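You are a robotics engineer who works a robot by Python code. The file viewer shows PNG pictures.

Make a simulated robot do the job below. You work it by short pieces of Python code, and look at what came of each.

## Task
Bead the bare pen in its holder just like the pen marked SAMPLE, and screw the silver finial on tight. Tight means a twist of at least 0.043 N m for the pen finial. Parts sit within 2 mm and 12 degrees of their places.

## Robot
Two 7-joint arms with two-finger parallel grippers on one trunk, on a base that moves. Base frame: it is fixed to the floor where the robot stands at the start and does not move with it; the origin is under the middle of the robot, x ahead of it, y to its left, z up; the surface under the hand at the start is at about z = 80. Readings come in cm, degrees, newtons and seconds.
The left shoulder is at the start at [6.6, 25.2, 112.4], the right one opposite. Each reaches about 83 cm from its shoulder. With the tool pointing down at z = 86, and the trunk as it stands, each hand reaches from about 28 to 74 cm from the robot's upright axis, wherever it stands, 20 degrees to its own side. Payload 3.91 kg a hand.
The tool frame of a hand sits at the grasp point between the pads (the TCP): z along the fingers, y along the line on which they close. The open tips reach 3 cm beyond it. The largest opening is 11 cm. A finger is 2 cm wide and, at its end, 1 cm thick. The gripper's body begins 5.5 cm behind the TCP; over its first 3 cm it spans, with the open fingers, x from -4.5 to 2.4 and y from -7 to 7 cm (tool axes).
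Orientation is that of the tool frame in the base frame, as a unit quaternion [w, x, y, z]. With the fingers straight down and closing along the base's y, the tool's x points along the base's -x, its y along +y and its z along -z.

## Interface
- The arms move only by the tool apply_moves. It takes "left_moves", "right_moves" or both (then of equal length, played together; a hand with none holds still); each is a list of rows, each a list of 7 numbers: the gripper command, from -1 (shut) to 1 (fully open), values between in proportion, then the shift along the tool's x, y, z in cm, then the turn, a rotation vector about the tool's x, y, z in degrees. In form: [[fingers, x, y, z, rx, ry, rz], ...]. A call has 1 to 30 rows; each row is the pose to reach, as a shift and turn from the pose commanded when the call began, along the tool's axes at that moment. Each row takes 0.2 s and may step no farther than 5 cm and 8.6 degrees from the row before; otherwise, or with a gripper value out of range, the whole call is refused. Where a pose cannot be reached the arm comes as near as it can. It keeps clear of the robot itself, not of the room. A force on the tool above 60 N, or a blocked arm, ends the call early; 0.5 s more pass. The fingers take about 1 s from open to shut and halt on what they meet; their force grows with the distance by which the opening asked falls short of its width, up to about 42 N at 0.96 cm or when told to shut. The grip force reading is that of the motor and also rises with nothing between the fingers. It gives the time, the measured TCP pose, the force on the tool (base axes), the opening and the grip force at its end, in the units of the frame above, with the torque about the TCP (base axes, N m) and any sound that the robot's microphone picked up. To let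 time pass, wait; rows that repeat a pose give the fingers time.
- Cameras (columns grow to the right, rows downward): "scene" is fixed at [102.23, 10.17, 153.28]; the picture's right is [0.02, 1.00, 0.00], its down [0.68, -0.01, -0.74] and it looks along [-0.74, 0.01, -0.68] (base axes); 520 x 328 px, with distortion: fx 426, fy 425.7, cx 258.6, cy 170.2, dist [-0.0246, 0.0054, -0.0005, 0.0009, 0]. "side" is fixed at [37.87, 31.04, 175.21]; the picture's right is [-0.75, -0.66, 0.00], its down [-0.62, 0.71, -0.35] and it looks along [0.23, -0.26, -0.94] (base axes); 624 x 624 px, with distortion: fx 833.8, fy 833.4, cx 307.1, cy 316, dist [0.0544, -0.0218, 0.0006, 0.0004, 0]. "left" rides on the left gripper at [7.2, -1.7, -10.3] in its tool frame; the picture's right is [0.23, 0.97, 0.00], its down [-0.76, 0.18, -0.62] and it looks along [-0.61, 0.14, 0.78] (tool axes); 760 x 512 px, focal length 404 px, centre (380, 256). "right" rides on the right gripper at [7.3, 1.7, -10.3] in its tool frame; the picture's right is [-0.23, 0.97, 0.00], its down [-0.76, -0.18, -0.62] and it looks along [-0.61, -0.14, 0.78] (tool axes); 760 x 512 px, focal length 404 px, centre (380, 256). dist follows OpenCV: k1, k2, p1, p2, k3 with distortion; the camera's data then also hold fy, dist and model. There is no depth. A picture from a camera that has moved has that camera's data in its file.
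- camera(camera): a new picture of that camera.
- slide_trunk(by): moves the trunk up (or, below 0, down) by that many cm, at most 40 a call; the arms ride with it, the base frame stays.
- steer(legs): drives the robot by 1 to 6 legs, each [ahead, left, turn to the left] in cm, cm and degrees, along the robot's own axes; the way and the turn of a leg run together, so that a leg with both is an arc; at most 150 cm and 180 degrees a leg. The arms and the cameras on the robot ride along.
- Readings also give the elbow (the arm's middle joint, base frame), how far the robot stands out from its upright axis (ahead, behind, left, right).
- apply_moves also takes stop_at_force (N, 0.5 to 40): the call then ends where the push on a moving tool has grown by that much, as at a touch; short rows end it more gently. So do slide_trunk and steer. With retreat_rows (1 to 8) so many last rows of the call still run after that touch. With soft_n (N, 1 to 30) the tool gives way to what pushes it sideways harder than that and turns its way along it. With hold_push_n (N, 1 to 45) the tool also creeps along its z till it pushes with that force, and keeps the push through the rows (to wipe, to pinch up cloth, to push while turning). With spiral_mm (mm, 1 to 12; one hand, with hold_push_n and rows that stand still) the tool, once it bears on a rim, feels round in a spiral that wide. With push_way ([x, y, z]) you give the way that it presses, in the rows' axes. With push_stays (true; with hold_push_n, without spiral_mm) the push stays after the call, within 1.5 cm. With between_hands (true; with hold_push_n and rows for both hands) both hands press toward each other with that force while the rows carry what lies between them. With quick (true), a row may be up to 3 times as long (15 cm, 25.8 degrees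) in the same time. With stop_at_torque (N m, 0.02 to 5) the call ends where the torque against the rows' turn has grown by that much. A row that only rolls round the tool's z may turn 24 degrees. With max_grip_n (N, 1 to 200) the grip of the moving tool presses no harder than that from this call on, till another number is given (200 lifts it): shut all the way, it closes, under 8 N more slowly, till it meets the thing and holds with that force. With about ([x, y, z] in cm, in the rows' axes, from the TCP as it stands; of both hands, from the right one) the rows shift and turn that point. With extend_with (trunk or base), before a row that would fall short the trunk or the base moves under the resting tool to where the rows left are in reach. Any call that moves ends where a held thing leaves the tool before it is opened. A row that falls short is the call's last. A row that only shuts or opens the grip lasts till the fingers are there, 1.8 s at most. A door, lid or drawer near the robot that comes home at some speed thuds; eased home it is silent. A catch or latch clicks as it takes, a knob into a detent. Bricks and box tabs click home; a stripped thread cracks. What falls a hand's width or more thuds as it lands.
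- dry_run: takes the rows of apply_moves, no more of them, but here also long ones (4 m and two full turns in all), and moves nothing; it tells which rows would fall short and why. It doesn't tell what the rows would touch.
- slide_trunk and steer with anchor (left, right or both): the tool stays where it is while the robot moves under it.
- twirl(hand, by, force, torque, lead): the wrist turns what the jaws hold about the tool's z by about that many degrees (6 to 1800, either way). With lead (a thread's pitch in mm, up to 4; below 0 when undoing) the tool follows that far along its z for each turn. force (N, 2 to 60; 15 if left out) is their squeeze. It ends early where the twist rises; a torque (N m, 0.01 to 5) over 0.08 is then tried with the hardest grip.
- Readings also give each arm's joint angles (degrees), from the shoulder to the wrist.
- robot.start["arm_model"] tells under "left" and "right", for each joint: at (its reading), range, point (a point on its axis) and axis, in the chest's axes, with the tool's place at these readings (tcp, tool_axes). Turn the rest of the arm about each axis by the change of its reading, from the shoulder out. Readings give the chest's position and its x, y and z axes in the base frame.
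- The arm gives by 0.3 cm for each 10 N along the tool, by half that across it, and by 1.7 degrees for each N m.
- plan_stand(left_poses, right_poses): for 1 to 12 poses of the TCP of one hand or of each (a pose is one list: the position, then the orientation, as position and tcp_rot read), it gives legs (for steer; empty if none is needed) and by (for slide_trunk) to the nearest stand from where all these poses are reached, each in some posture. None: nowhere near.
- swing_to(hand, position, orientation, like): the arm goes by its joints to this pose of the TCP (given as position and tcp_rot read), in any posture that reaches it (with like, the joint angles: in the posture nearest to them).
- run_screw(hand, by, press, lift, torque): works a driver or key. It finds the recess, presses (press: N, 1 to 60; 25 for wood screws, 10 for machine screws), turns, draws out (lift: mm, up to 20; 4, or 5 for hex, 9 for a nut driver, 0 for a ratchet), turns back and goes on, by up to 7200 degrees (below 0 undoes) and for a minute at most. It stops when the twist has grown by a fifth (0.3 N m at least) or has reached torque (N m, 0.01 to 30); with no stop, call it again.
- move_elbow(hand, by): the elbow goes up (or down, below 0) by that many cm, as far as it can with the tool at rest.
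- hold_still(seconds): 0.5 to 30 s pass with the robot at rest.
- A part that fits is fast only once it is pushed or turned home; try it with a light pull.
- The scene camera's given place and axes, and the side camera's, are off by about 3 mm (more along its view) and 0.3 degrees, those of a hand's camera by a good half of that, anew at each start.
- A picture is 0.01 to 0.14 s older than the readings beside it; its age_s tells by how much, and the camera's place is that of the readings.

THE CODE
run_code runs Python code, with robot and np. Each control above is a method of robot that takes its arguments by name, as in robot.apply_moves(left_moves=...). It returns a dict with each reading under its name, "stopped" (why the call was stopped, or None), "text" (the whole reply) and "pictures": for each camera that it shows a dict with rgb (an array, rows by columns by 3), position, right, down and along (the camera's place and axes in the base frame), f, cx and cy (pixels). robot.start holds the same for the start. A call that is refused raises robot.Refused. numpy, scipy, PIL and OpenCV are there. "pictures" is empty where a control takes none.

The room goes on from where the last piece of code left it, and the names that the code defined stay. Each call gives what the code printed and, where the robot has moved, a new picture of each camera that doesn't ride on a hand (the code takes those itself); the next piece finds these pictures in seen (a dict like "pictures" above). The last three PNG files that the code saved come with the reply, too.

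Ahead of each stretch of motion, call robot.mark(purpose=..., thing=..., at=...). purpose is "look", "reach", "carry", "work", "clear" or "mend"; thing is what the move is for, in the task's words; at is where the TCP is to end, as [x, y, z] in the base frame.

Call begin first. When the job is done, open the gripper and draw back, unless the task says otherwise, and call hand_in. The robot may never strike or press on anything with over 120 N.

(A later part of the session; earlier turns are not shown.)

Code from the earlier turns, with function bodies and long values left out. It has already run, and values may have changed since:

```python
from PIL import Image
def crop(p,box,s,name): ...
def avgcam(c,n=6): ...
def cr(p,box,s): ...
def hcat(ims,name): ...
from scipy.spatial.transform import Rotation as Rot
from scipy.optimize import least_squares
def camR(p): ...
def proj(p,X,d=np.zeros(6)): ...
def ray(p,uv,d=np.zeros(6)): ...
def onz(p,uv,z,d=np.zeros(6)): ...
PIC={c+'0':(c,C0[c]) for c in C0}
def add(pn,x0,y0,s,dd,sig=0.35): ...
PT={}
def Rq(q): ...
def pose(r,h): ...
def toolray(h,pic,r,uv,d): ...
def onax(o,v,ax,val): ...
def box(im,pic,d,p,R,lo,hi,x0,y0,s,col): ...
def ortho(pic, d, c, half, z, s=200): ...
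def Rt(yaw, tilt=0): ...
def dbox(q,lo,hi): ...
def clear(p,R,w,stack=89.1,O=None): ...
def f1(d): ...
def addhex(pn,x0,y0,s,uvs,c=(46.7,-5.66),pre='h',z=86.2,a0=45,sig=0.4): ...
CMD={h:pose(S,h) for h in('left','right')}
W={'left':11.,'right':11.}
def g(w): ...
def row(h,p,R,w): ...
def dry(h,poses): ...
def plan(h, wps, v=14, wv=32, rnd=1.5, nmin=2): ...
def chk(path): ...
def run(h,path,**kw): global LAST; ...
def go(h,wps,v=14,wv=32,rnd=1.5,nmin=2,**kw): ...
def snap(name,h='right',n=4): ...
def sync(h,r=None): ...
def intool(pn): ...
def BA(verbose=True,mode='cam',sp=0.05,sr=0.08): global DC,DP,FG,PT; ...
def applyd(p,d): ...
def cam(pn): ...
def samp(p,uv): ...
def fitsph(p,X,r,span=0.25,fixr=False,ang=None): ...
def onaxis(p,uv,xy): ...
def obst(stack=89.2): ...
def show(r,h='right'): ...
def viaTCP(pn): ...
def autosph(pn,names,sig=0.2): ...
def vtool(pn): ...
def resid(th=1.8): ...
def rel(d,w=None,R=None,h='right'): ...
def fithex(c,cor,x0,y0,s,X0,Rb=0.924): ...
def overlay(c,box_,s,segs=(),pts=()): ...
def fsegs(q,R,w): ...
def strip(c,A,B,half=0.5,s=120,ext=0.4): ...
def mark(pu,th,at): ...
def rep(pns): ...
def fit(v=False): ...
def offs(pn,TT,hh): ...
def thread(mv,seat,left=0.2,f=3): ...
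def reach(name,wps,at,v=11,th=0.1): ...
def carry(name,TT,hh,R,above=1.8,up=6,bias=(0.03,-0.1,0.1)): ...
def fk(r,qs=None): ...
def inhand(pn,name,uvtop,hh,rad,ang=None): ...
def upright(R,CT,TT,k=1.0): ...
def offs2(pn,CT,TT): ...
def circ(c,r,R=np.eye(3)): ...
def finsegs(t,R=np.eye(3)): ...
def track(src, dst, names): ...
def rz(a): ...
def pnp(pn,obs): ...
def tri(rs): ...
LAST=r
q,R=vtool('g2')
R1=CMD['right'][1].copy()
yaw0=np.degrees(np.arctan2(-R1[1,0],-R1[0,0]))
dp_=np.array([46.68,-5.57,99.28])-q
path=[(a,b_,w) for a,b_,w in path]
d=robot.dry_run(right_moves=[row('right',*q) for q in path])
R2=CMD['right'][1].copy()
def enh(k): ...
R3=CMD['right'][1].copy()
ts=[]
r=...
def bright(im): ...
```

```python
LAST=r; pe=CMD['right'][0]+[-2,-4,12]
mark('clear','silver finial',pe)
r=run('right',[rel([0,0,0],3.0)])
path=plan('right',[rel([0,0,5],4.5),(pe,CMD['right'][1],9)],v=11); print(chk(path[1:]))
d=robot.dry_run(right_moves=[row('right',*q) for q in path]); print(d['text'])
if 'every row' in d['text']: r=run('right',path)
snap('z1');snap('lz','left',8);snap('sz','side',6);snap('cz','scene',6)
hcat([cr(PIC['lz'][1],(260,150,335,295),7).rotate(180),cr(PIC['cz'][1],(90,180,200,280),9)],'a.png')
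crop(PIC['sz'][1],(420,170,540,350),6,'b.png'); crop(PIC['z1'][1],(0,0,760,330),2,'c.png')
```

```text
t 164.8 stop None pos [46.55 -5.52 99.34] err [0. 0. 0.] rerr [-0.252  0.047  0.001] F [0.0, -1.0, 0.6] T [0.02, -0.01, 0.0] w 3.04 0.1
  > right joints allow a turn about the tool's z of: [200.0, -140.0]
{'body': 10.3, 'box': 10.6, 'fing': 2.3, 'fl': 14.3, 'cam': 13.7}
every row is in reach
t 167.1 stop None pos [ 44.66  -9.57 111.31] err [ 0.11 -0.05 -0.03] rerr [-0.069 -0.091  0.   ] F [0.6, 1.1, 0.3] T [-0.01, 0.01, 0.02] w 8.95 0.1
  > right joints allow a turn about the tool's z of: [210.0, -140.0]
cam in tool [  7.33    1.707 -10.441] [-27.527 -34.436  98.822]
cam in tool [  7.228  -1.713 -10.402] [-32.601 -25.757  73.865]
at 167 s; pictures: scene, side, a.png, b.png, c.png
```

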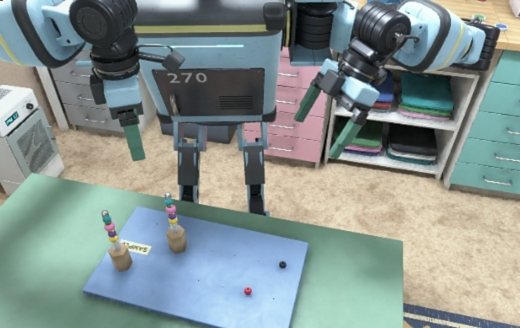

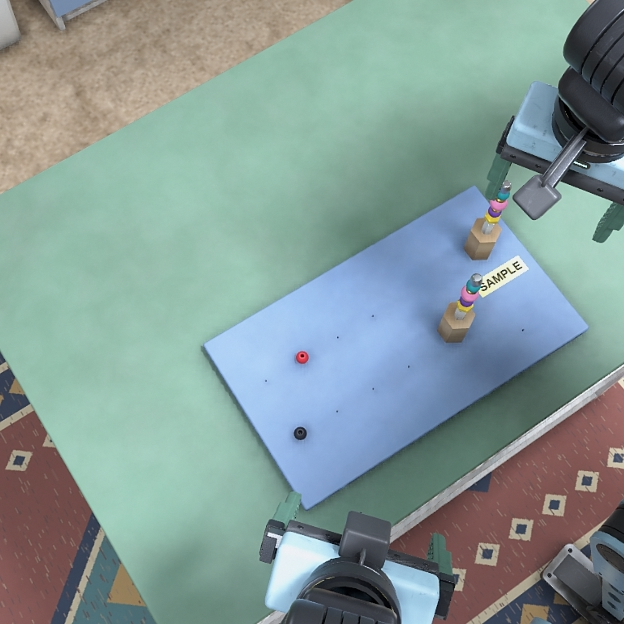

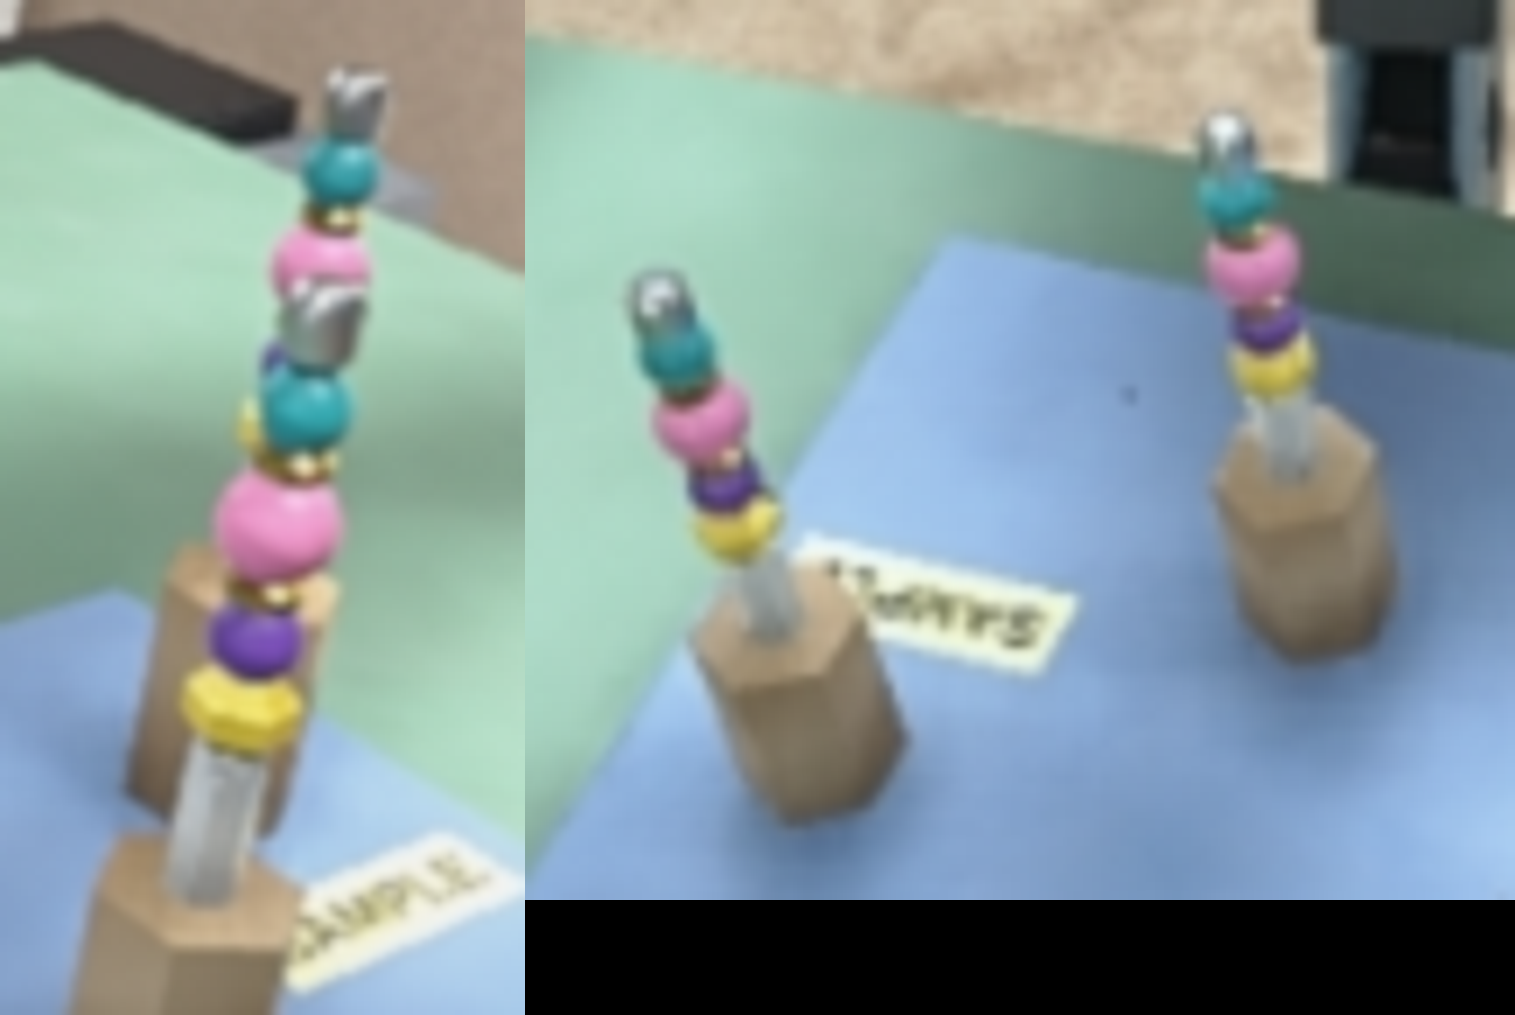

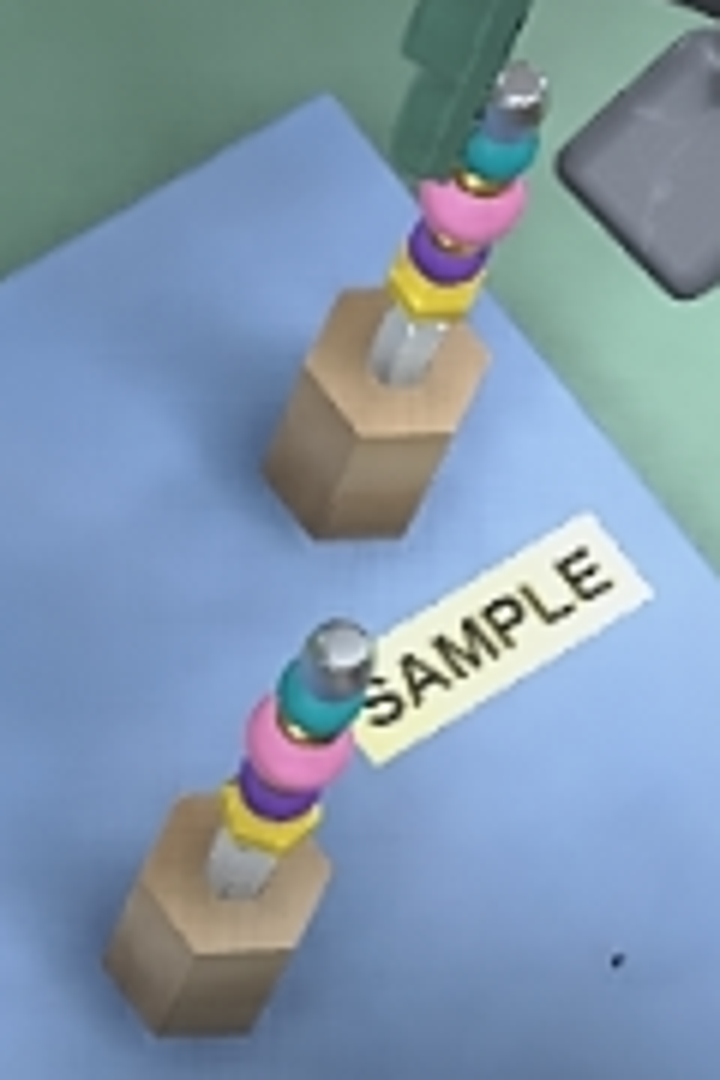

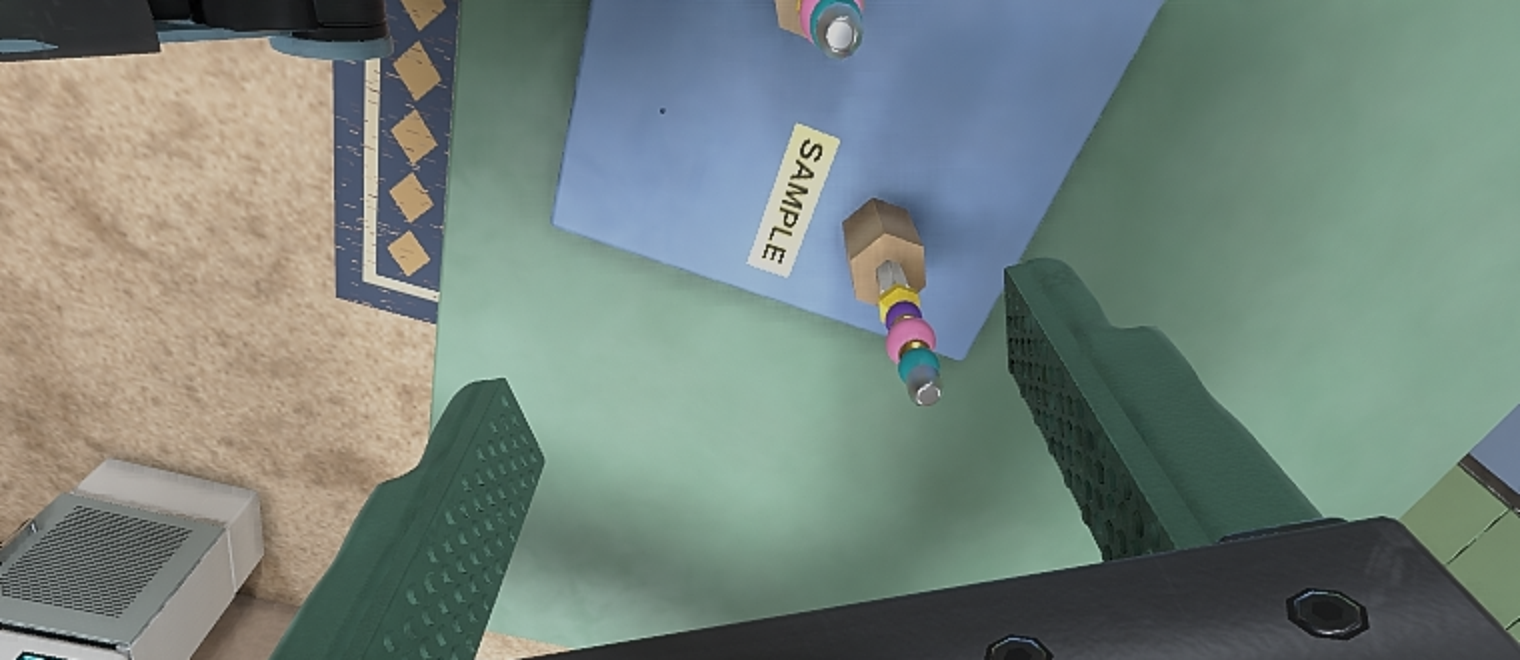

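```python
# yellow hexagon: direction of its corners (mod 60) on both pens
def hexang(c,a,b_,z):
    A=onz(c,np.array(a),z);B=onz(c,np.array(b_),z); return round(float(np.degrees(np.arctan2(*(B-A)[[1,0]]))%60),1),round(float(np.linalg.norm(B-A)),2)
print('holder',np.degrees(np.arctan2(*(PT['h0']-PT['h3'])[[1,0]]))%60,'sample holder',np.degrees(np.arctan2(*(PT['sb']-PT['sa'])[[1,0]]))%60)
print('sample yellow',hexang(cam('y2'),(190+170/5,940/5),(190+378/5,932/5),90.2),hexang(cam('y2'),(190+215/5,892/5),(190+307/5,890/5),90.2))
print('mine at f4',hexang(cam('f4'),(310+388/8,850/8),(310+662/8,928/8),90.2))
print('mine now',hexang(cam('g5'),(355+(1330-1200)/12,80+365/12),(355+(1553-1200)/12,80+318/12),90.2),hexang(cam('g5'),(355+(1275-1200)/12,80+597/12),(355+(1708-1200)/12,80+500/12),90.2))
DP['lz']=DP['l2']; cl=cam('lz')
for n,z,rad in(('purple',91.28,.73),('pink',93.31,.93),('teal',95.34,.73)):
    for who,xy in(('mine',PT['rodt'][:2]),('sample',PT['steal'][:2])):
        rs=[]
        for pn in('cz','sz')+(('lz',) if who=='mine' or n=='teal' else ()):
            Y,uv,rr,e=fitsph(cam(pn),np.array([*xy,z]),rad,0.2,fixr=True); rs.append(ray(cam(pn),uv))
        print(n,who,tri(rs)-[*xy,0])
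hcat([ortho(cam('sz'),np.zeros(6),PT['rodt'],2.2,90.1,150),ortho(cam('sz'),np.zeros(6),PT['steal'],2.2,90.1,150)],'a.png')
hcat([cr(PIC['y2'][1],(215,105,275,205),9),cr(PIC['y5'][1],(45,0,120,80),10)],'b.png')
```

```text
holder 43.91814691553721 sample holder 43.678145432484015
sample yellow (40.7, 1.84) (39.2, 0.78)
mine at f4 (31.0, 1.83)
mine now (14.5, 0.91) (15.6, 1.81)
purple mine [-0.007  0.045 91.258]
purple sample [-0.006  0.017 91.261]
pink mine [ 0.034  0.014 93.229]
pink sample [ 0.048  0.025 93.352]
teal mine [ 0.02  -0.006 95.246]
teal sample [-0.042  0.011 95.294]
at 167 s; pictures: a.png, b.png
```

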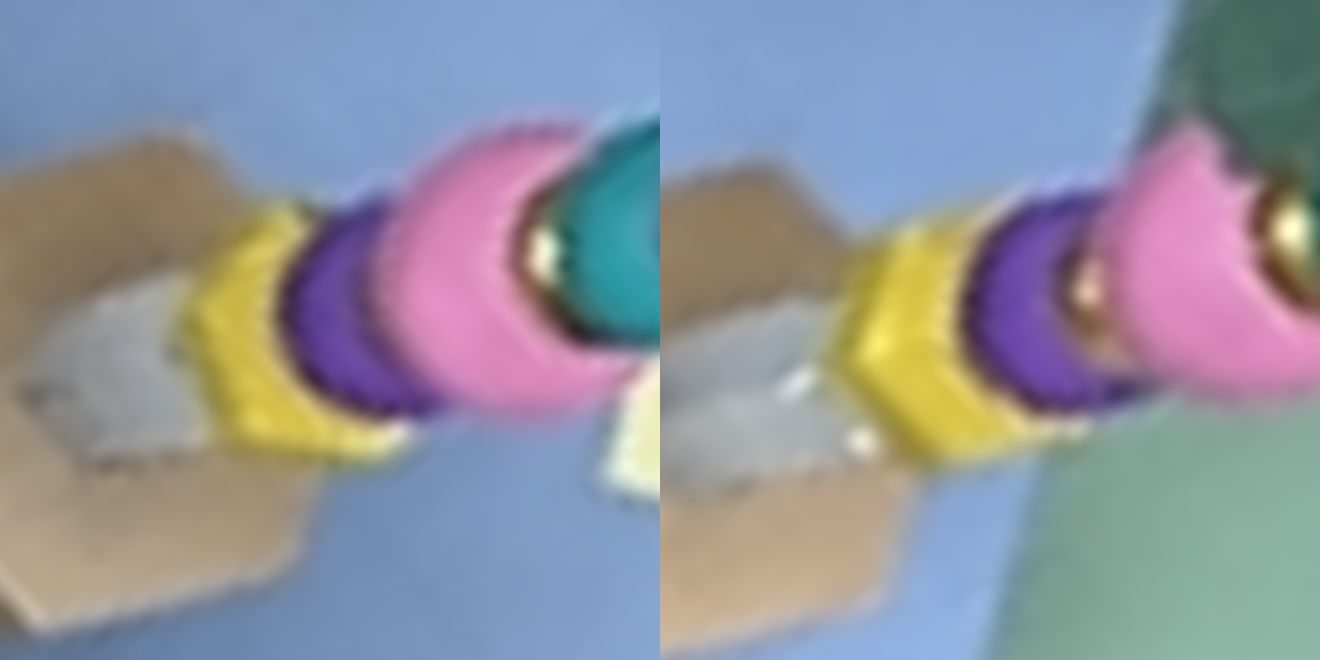

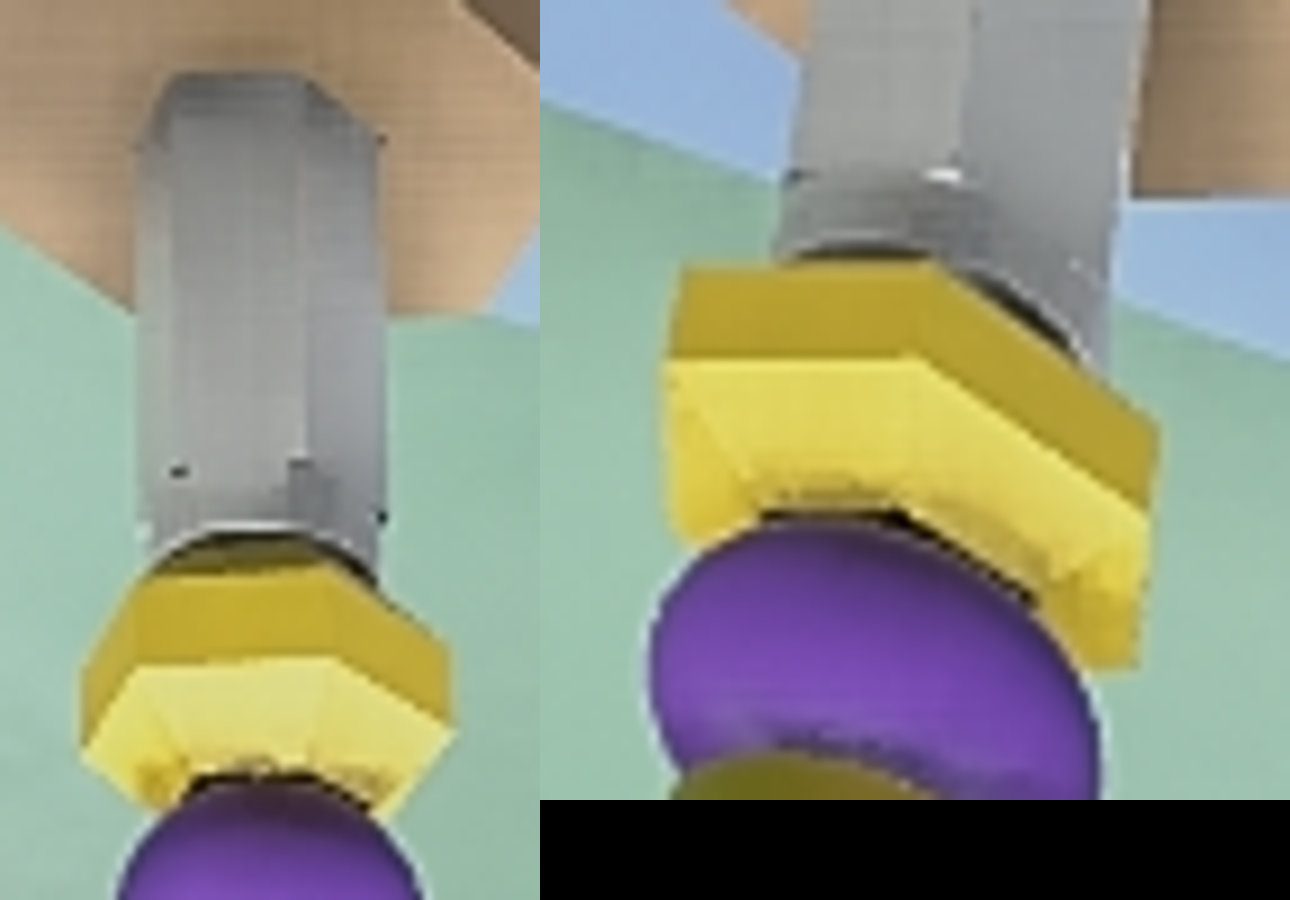

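```python
def obst(stack=None):
    o=[]
    for z in np.arange(81.4,97.6,0.2):
        r=1.9 if z<86.6 else 0.65 if z<89.4 else 0.93 if z<90.6 else 0.78 if z<92.4 else 0.98 if z<94.2 else 0.78
        for c in((50.9,-16.2),(46.68,-5.57)):
            for a in np.arange(0,6.28,0.4): o.append([c[0]+r*np.cos(a),c[1]+r*np.sin(a),z,0])
    return np.array(o)
RH=Rt(-45,42); bH=np.array([0.0,0,2.4]); cH=np.array([46.69,-5.575,89.95]); pH=cH-RH@bH+[0.03,-0.02,0.03]; fH=np.array([.707,-.707,0])
path=plan('right',[(pH-4*fH+[0,0,8],Rt(-50,36),3.2),(pH-2.6*fH+[0,0,0.8],RH,3.0)],v=12,wv=32,rnd=1.5); c=chk(path); print(len(path),c)
rest=[(cH-Rt(y,42)@bH,Rt(y,42),1.6) for y in(-45,-30,-10)]; print(chk(rest))
d=robot.dry_run(right_moves=[row('right',*q) for q in path+rest]); print(d['text'])
if 'every row' in d['text'] and min(c.values())>0.7:
    mark('reach','yellow bead',pH); r=run('right',path)
    p=snap('h1'); crop(p,(0,0,760,330),2,'a.png'); crop(p,(300,100,460,260),7,'b.png')
```

```text
12 {'body': 5.3, 'box': 4.3, 'fing': 1.3, 'fl': 8.4, 'cam': 10.9}
{'body': 2.6, 'box': 1.8, 'fing': 0.0, 'fl': 5.9, 'cam': 8.4}
every row is in reach
t 169.9 stop None pos [43.82 -2.68 92.51] err [ 0.074 -0.059 -0.054] rerr [-0.218  0.194 -0.219] F [0.2, -0.8, -0.4] T [0.0, 0.02, -0.01] w 4.75 0.1
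  > right joints allow a turn about the tool's z of: [200.0, -140.0]
cam in tool [  7.203   1.671 -10.364] [-27.566 -34.339  98.555]
at 170 s; pictures: scene, side, a.png, b.png
```

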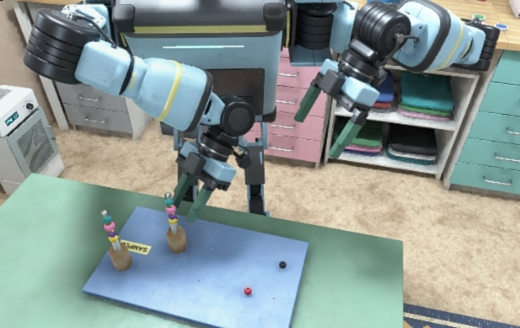

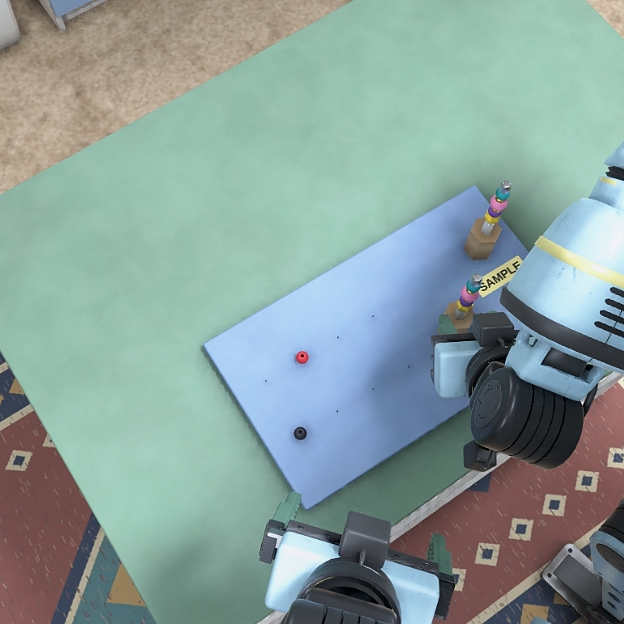

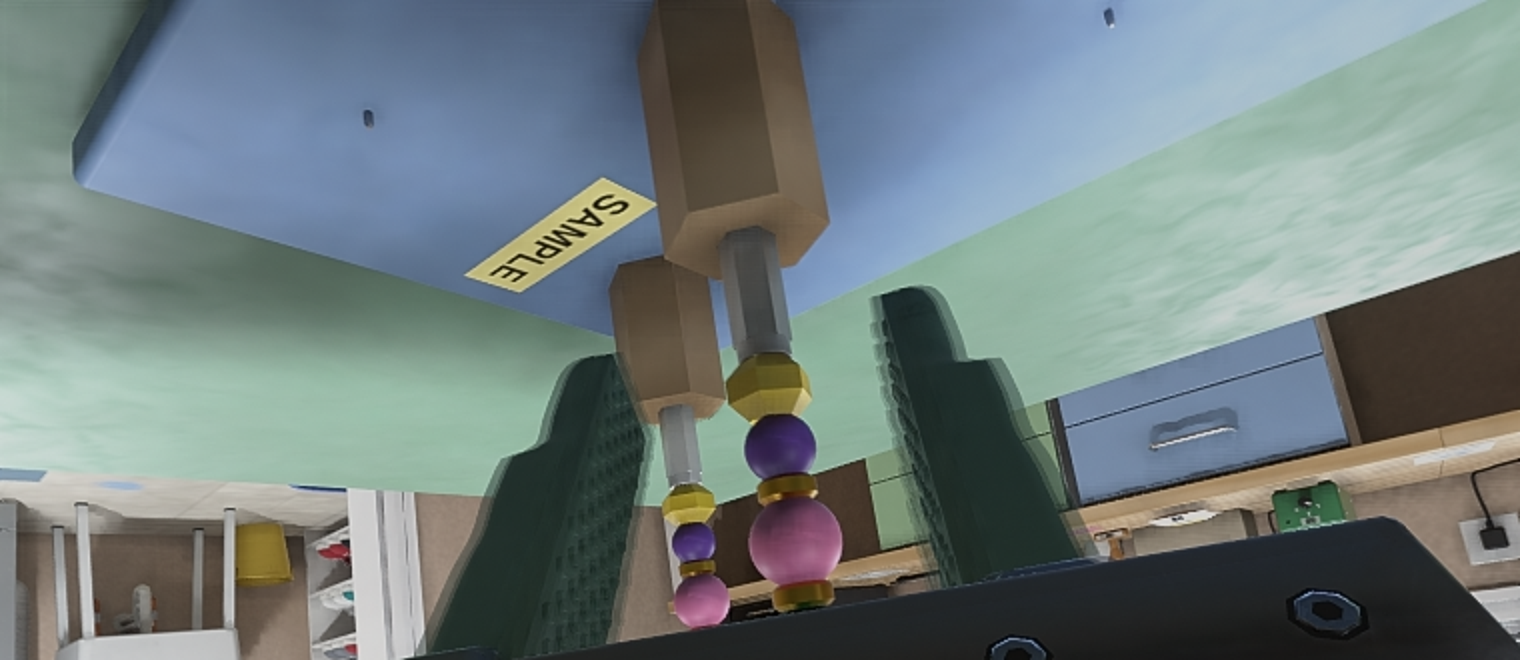

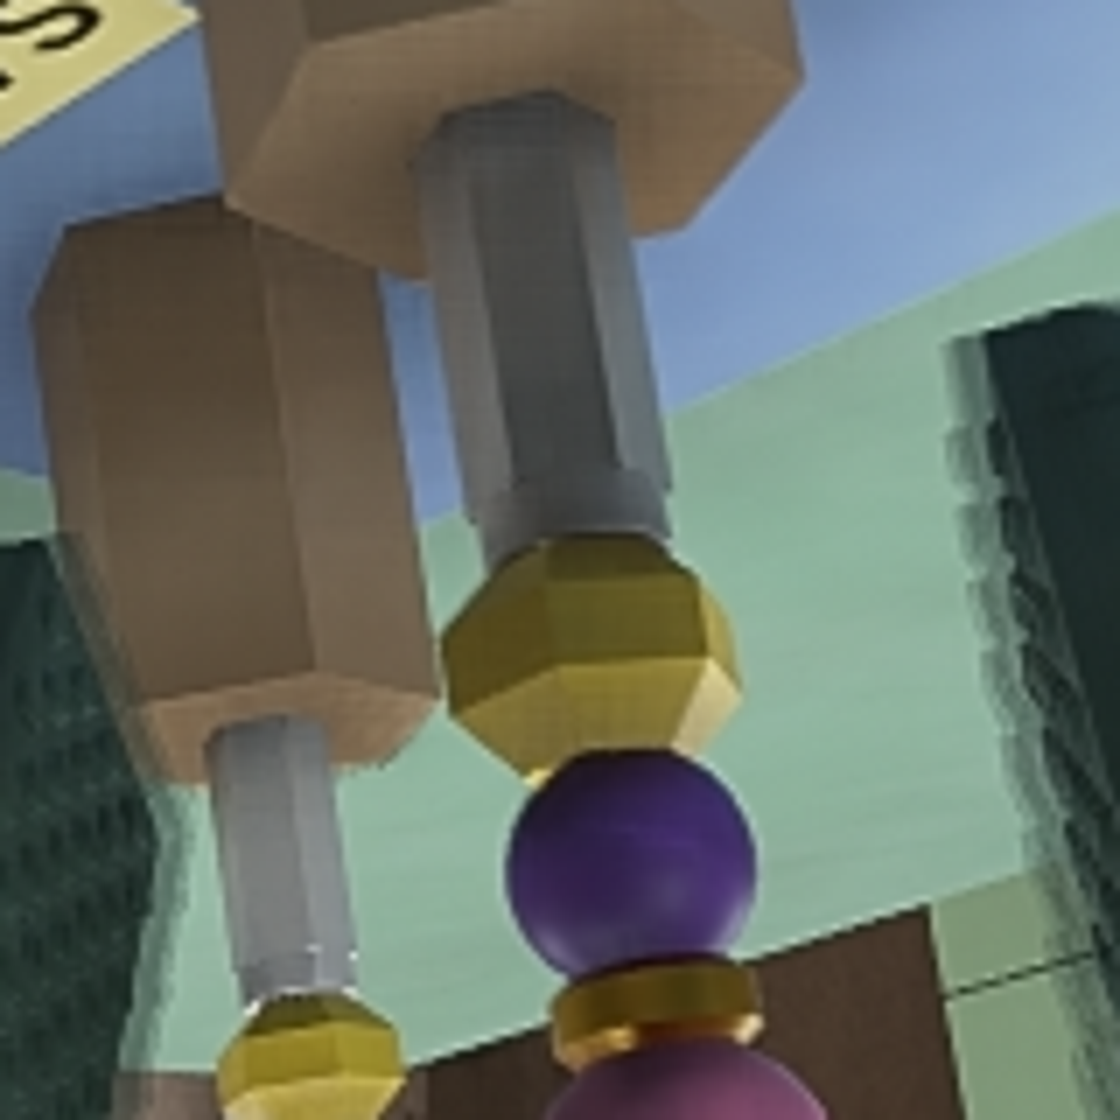

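```python
ob={k:np.array(v)/2 for k,v in dict(d1=(368.5,118.5),d5=(1109,17),l3=(604,177),l2=(464,275),l1=(519,293)).items()}
ob.update({k:np.array(v)/7+[300,100] for k,v in dict(h3=(224,203),h2=(304,48),h0=(805,76),sb=(313,671),sba=(65,228)).items()})
ch=pnp('h1',ob)
def fithex2(c,cor,x0,y0,s,a0):
    def pts(x): return np.array([x[:3]+[0.924*np.cos(np.radians(x[3]-60*k)),0.924*np.sin(np.radians(x[3]-60*k)),l*.255] for k,l in cor])
    uv=np.array(list(cor.values()))/s+[x0,y0]
    so=least_squares(lambda x:np.concatenate([(proj(c,pts(x))-uv).ravel()/0.4,(x[:3]-cH)/0.08]),[*cH,a0]); print('hex',so.x,'mod60',so.x[3]%60,np.abs(so.fun).max()); return so.x
def barrel(c,uvs,x0,y0,s):
    # left outline, left edge, right edge, right outline at one height
    v=cH-c['position']; a=np.degrees(np.arctan2(-v[1],-v[0])); e=np.array([-v[1],v[0],0])/np.hypot(*v[:2])
    t=[np.dot(onaxis(c,np.array(u)/s+[x0,y0],cH[:2]),e) for u in uvs]
    off=np.degrees(np.arctan(((t[1]+t[2])-(t[0]+t[3]))/(t[3]-t[0])/0.866)); print('barrel corners at',(a-off+30)%60)
xh=fithex2(ch,{(0,-1):(547,580),(0,1):(552,668),(1,-1):(697,568),(1,1):(706,657),(-1,1):(449,712),(2,1):(742,697)},300,100,7,135)
barrel(ch,[(460,480),(513,480),(616,462),(667,460)],300,100,7)
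q,R=vtool('h1'); print(q-CMD['right'][0],'move',xh[:3]-R@bH-q)
```

```text
h1 [-0.001 -0.066  0.009  0.014  0.103  0.03 ] 3.4131349302944614
hex [ 46.694  -5.598  89.956 140.897] mod60 20.897361868292506 1.5910488254345978
barrel corners at 38.14955995897748
[ 0.098 -0.038 -0.119] move [ 1.721 -1.796 -0.706]
at 170 s; pictures: none, as the robot has not moved
```

```python
cc=xh[:3]+[0.0,0.0,0.09]
def hp(yaw,w): return (cc-Rt(yaw,42)@bH,Rt(yaw,42),w)
W['right']=3.0
r=go('right',[hp(-39,2.6)],v=3.5,stop_at_force=3)
if not r['stopped']:
    r=run('right',[rel([0,0,0],0)],max_grip_n=6)
    snap('h2')
    if abs(r['right_gripper_width']-1.58)<0.08 and np.linalg.norm(r['right_contact_force'])<4:
        mark('work','yellow bead',hp(-18,0)[0])
        r=run('right',[hp(-39+a,0) for a in (1,3,6,9,12,15,18,20.5,22)],stop_at_torque=0.035)
        if r['stopped']: sync('right')
p=snap('h3'); crop(p,(0,0,760,330),2,'a.png'); hcat([cr(PIC[k][1],(310,90,440,250),6) for k in('h2','h3') if k in PIC],'b.png')
```

```text
t 172.5 stop None pos [45.36 -4.66 91.85] err [-0.086 -0.073  0.021] rerr [-0.448  0.092 -0.24 ] F [-0.6, 1.0, 0.3] T [-0.02, -0.01, -0.01] w 2.62 0.2
  > right joints allow a turn about the tool's z of: [210.0, -140.0]
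t 173.6 stop None pos [45.36 -4.66 91.87] err [-0.086 -0.073  0.041] rerr [-0.347  0.057 -0.202] F [1.4, 0.6, 0.4] T [0.03, 0.02, 0.02] w 1.57 8.5
  > right joints allow a turn about the tool's z of: [210.0, -140.0]
cam in tool [  7.184   1.725 -10.407] [-27.438 -34.486  98.727]
t 175.7 stop None pos [45.22 -5.33 91.96] err [ 0.062 -0.202  0.131] rerr [-0.304 -0.288  0.017] F [0.3, -0.4, -1.5] T [0.01, 0.0, 0.02] w 1.57 8.0
  > right joints allow a turn about the tool's z of: [240.0, -140.0]
cam in tool [  7.074   1.699 -10.304] [-27.2   -34.579  98.712]
at 176 s; pictures: scene, side, a.png, b.png
```

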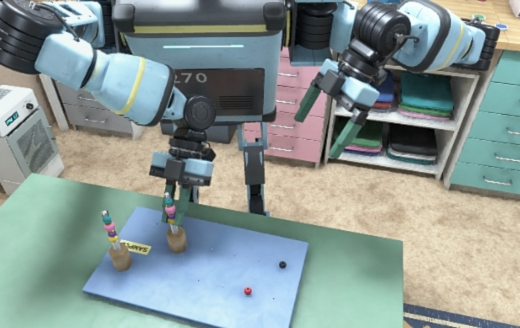

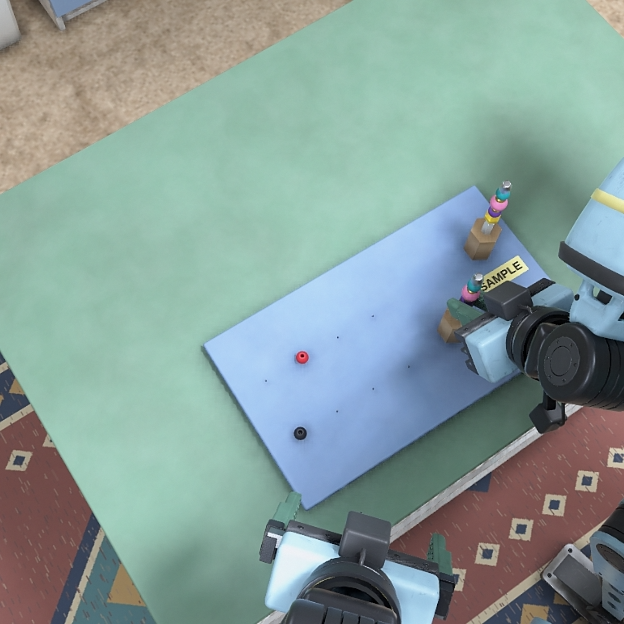

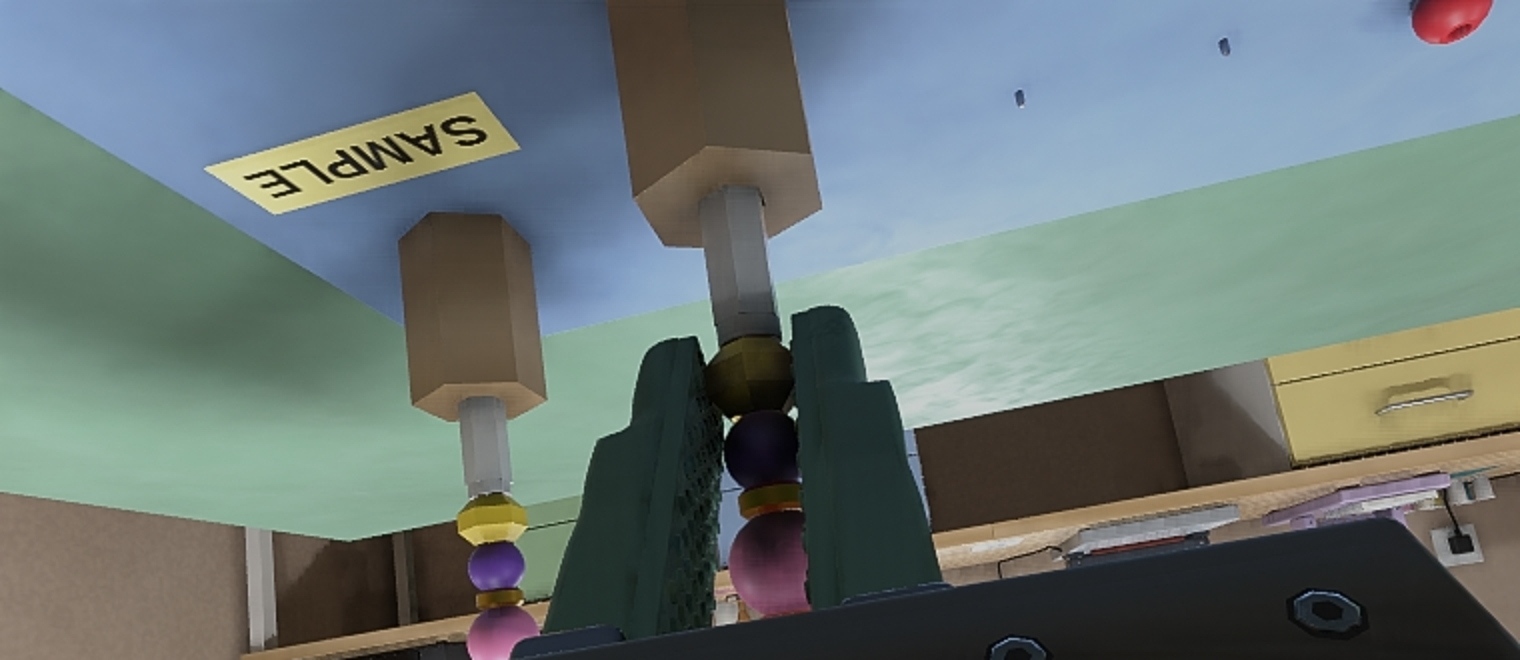

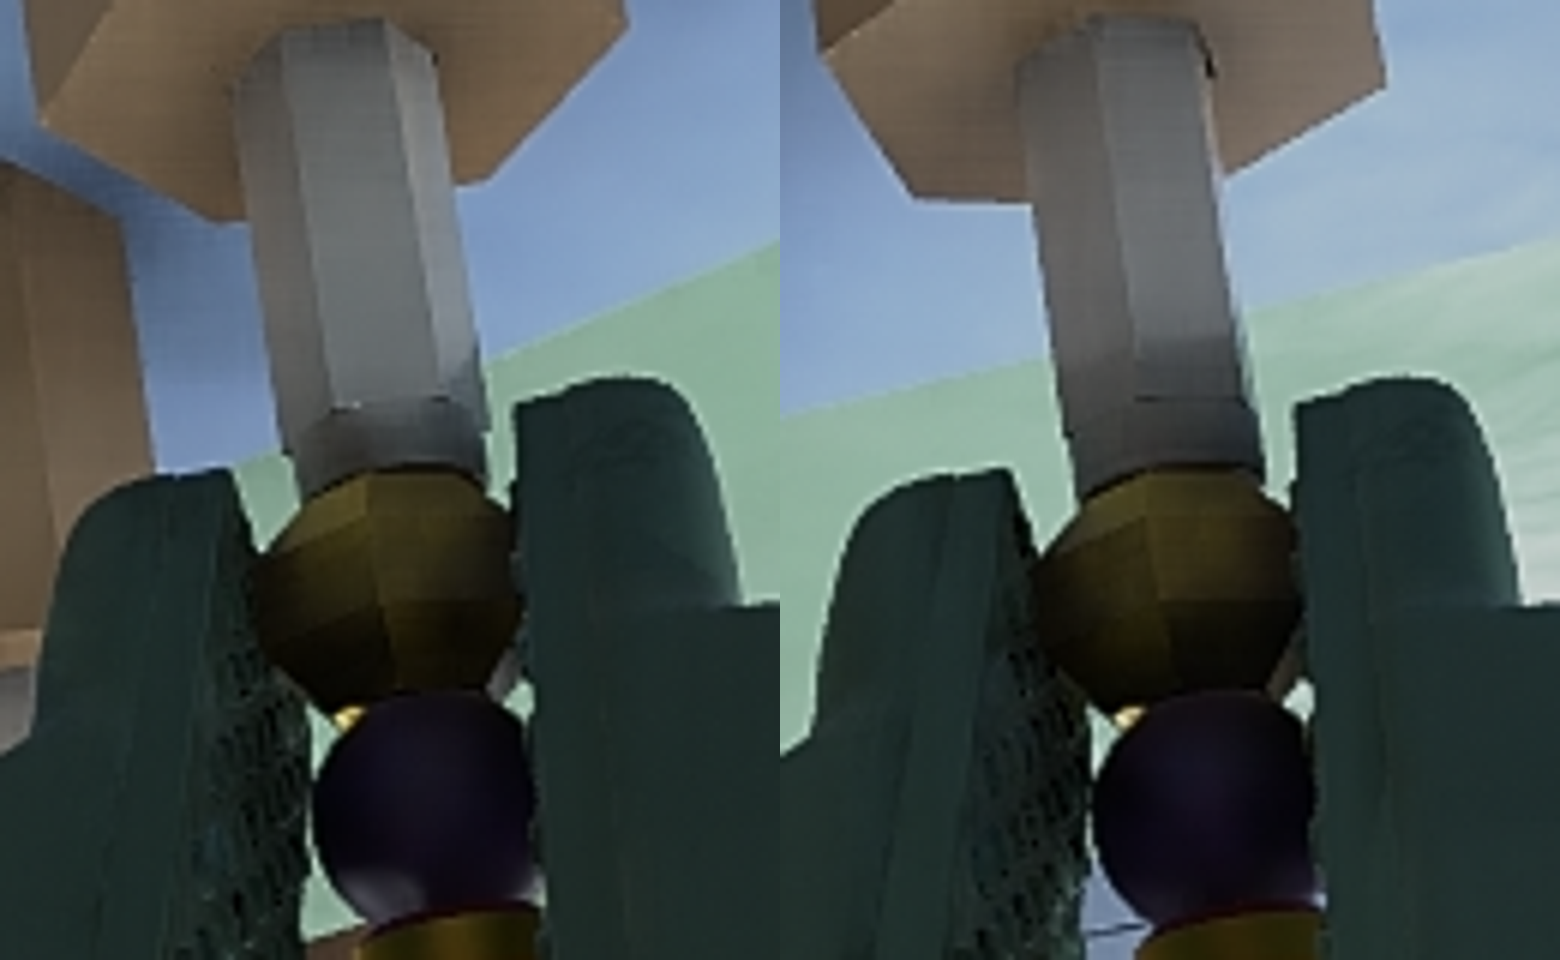

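```python
fB=np.array([np.cos(np.radians(-17)),np.sin(np.radians(-17)),0]); pe=CMD['right'][0]-6*fB+[0,0,16]
mark('clear','yellow bead',pe)
r=run('right',[rel([0,0,0],3.2)],max_grip_n=200)
path=plan('right',[rel(-3*fB+[0,0,3.2],5)],v=7); print(chk(path)); r=run('right',path)
p=snap('h4'); crop(p,(0,0,760,330),2,'a.png'); crop(p,(300,50,460,210),7,'b.png')
snap('lz2','left',8); hcat([cr(PIC[k][1],(265,190,325,270),12).rotate(180) for k in('lz','lz2')],'c.png')
```

```text
t 176.3 stop None pos [45.22 -5.33 91.96] err [ 0.062 -0.202  0.131] rerr [-0.304 -0.288  0.017] F [-0.5, 0.3, -0.5] T [-0.01, -0.03, 0.02] w 3.18 0.0
  > right joints allow a turn about the tool's z of: [240.0, -140.0]
{'body': 2.9, 'box': 2.3, 'fing': 0.7, 'fl': 6.3, 'cam': 8.6}
t 178.0 stop None pos [42.29 -4.45 94.97] err [ 0.001 -0.199 -0.059] rerr [-0.304 -0.288  0.017] F [0.2, -0.1, 0.7] T [0.02, 0.03, 0.0] w 4.85 0.0
  > right joints allow a turn about the tool's z of: [230.0, -140.0]
cam in tool [  7.079   1.714 -10.43 ] [-27.365 -34.545  98.718]
cam in tool [  7.228  -1.713 -10.402] [-32.586 -25.759  73.854]
at 178 s; pictures: scene, side, a.png, b.png, c.png
```

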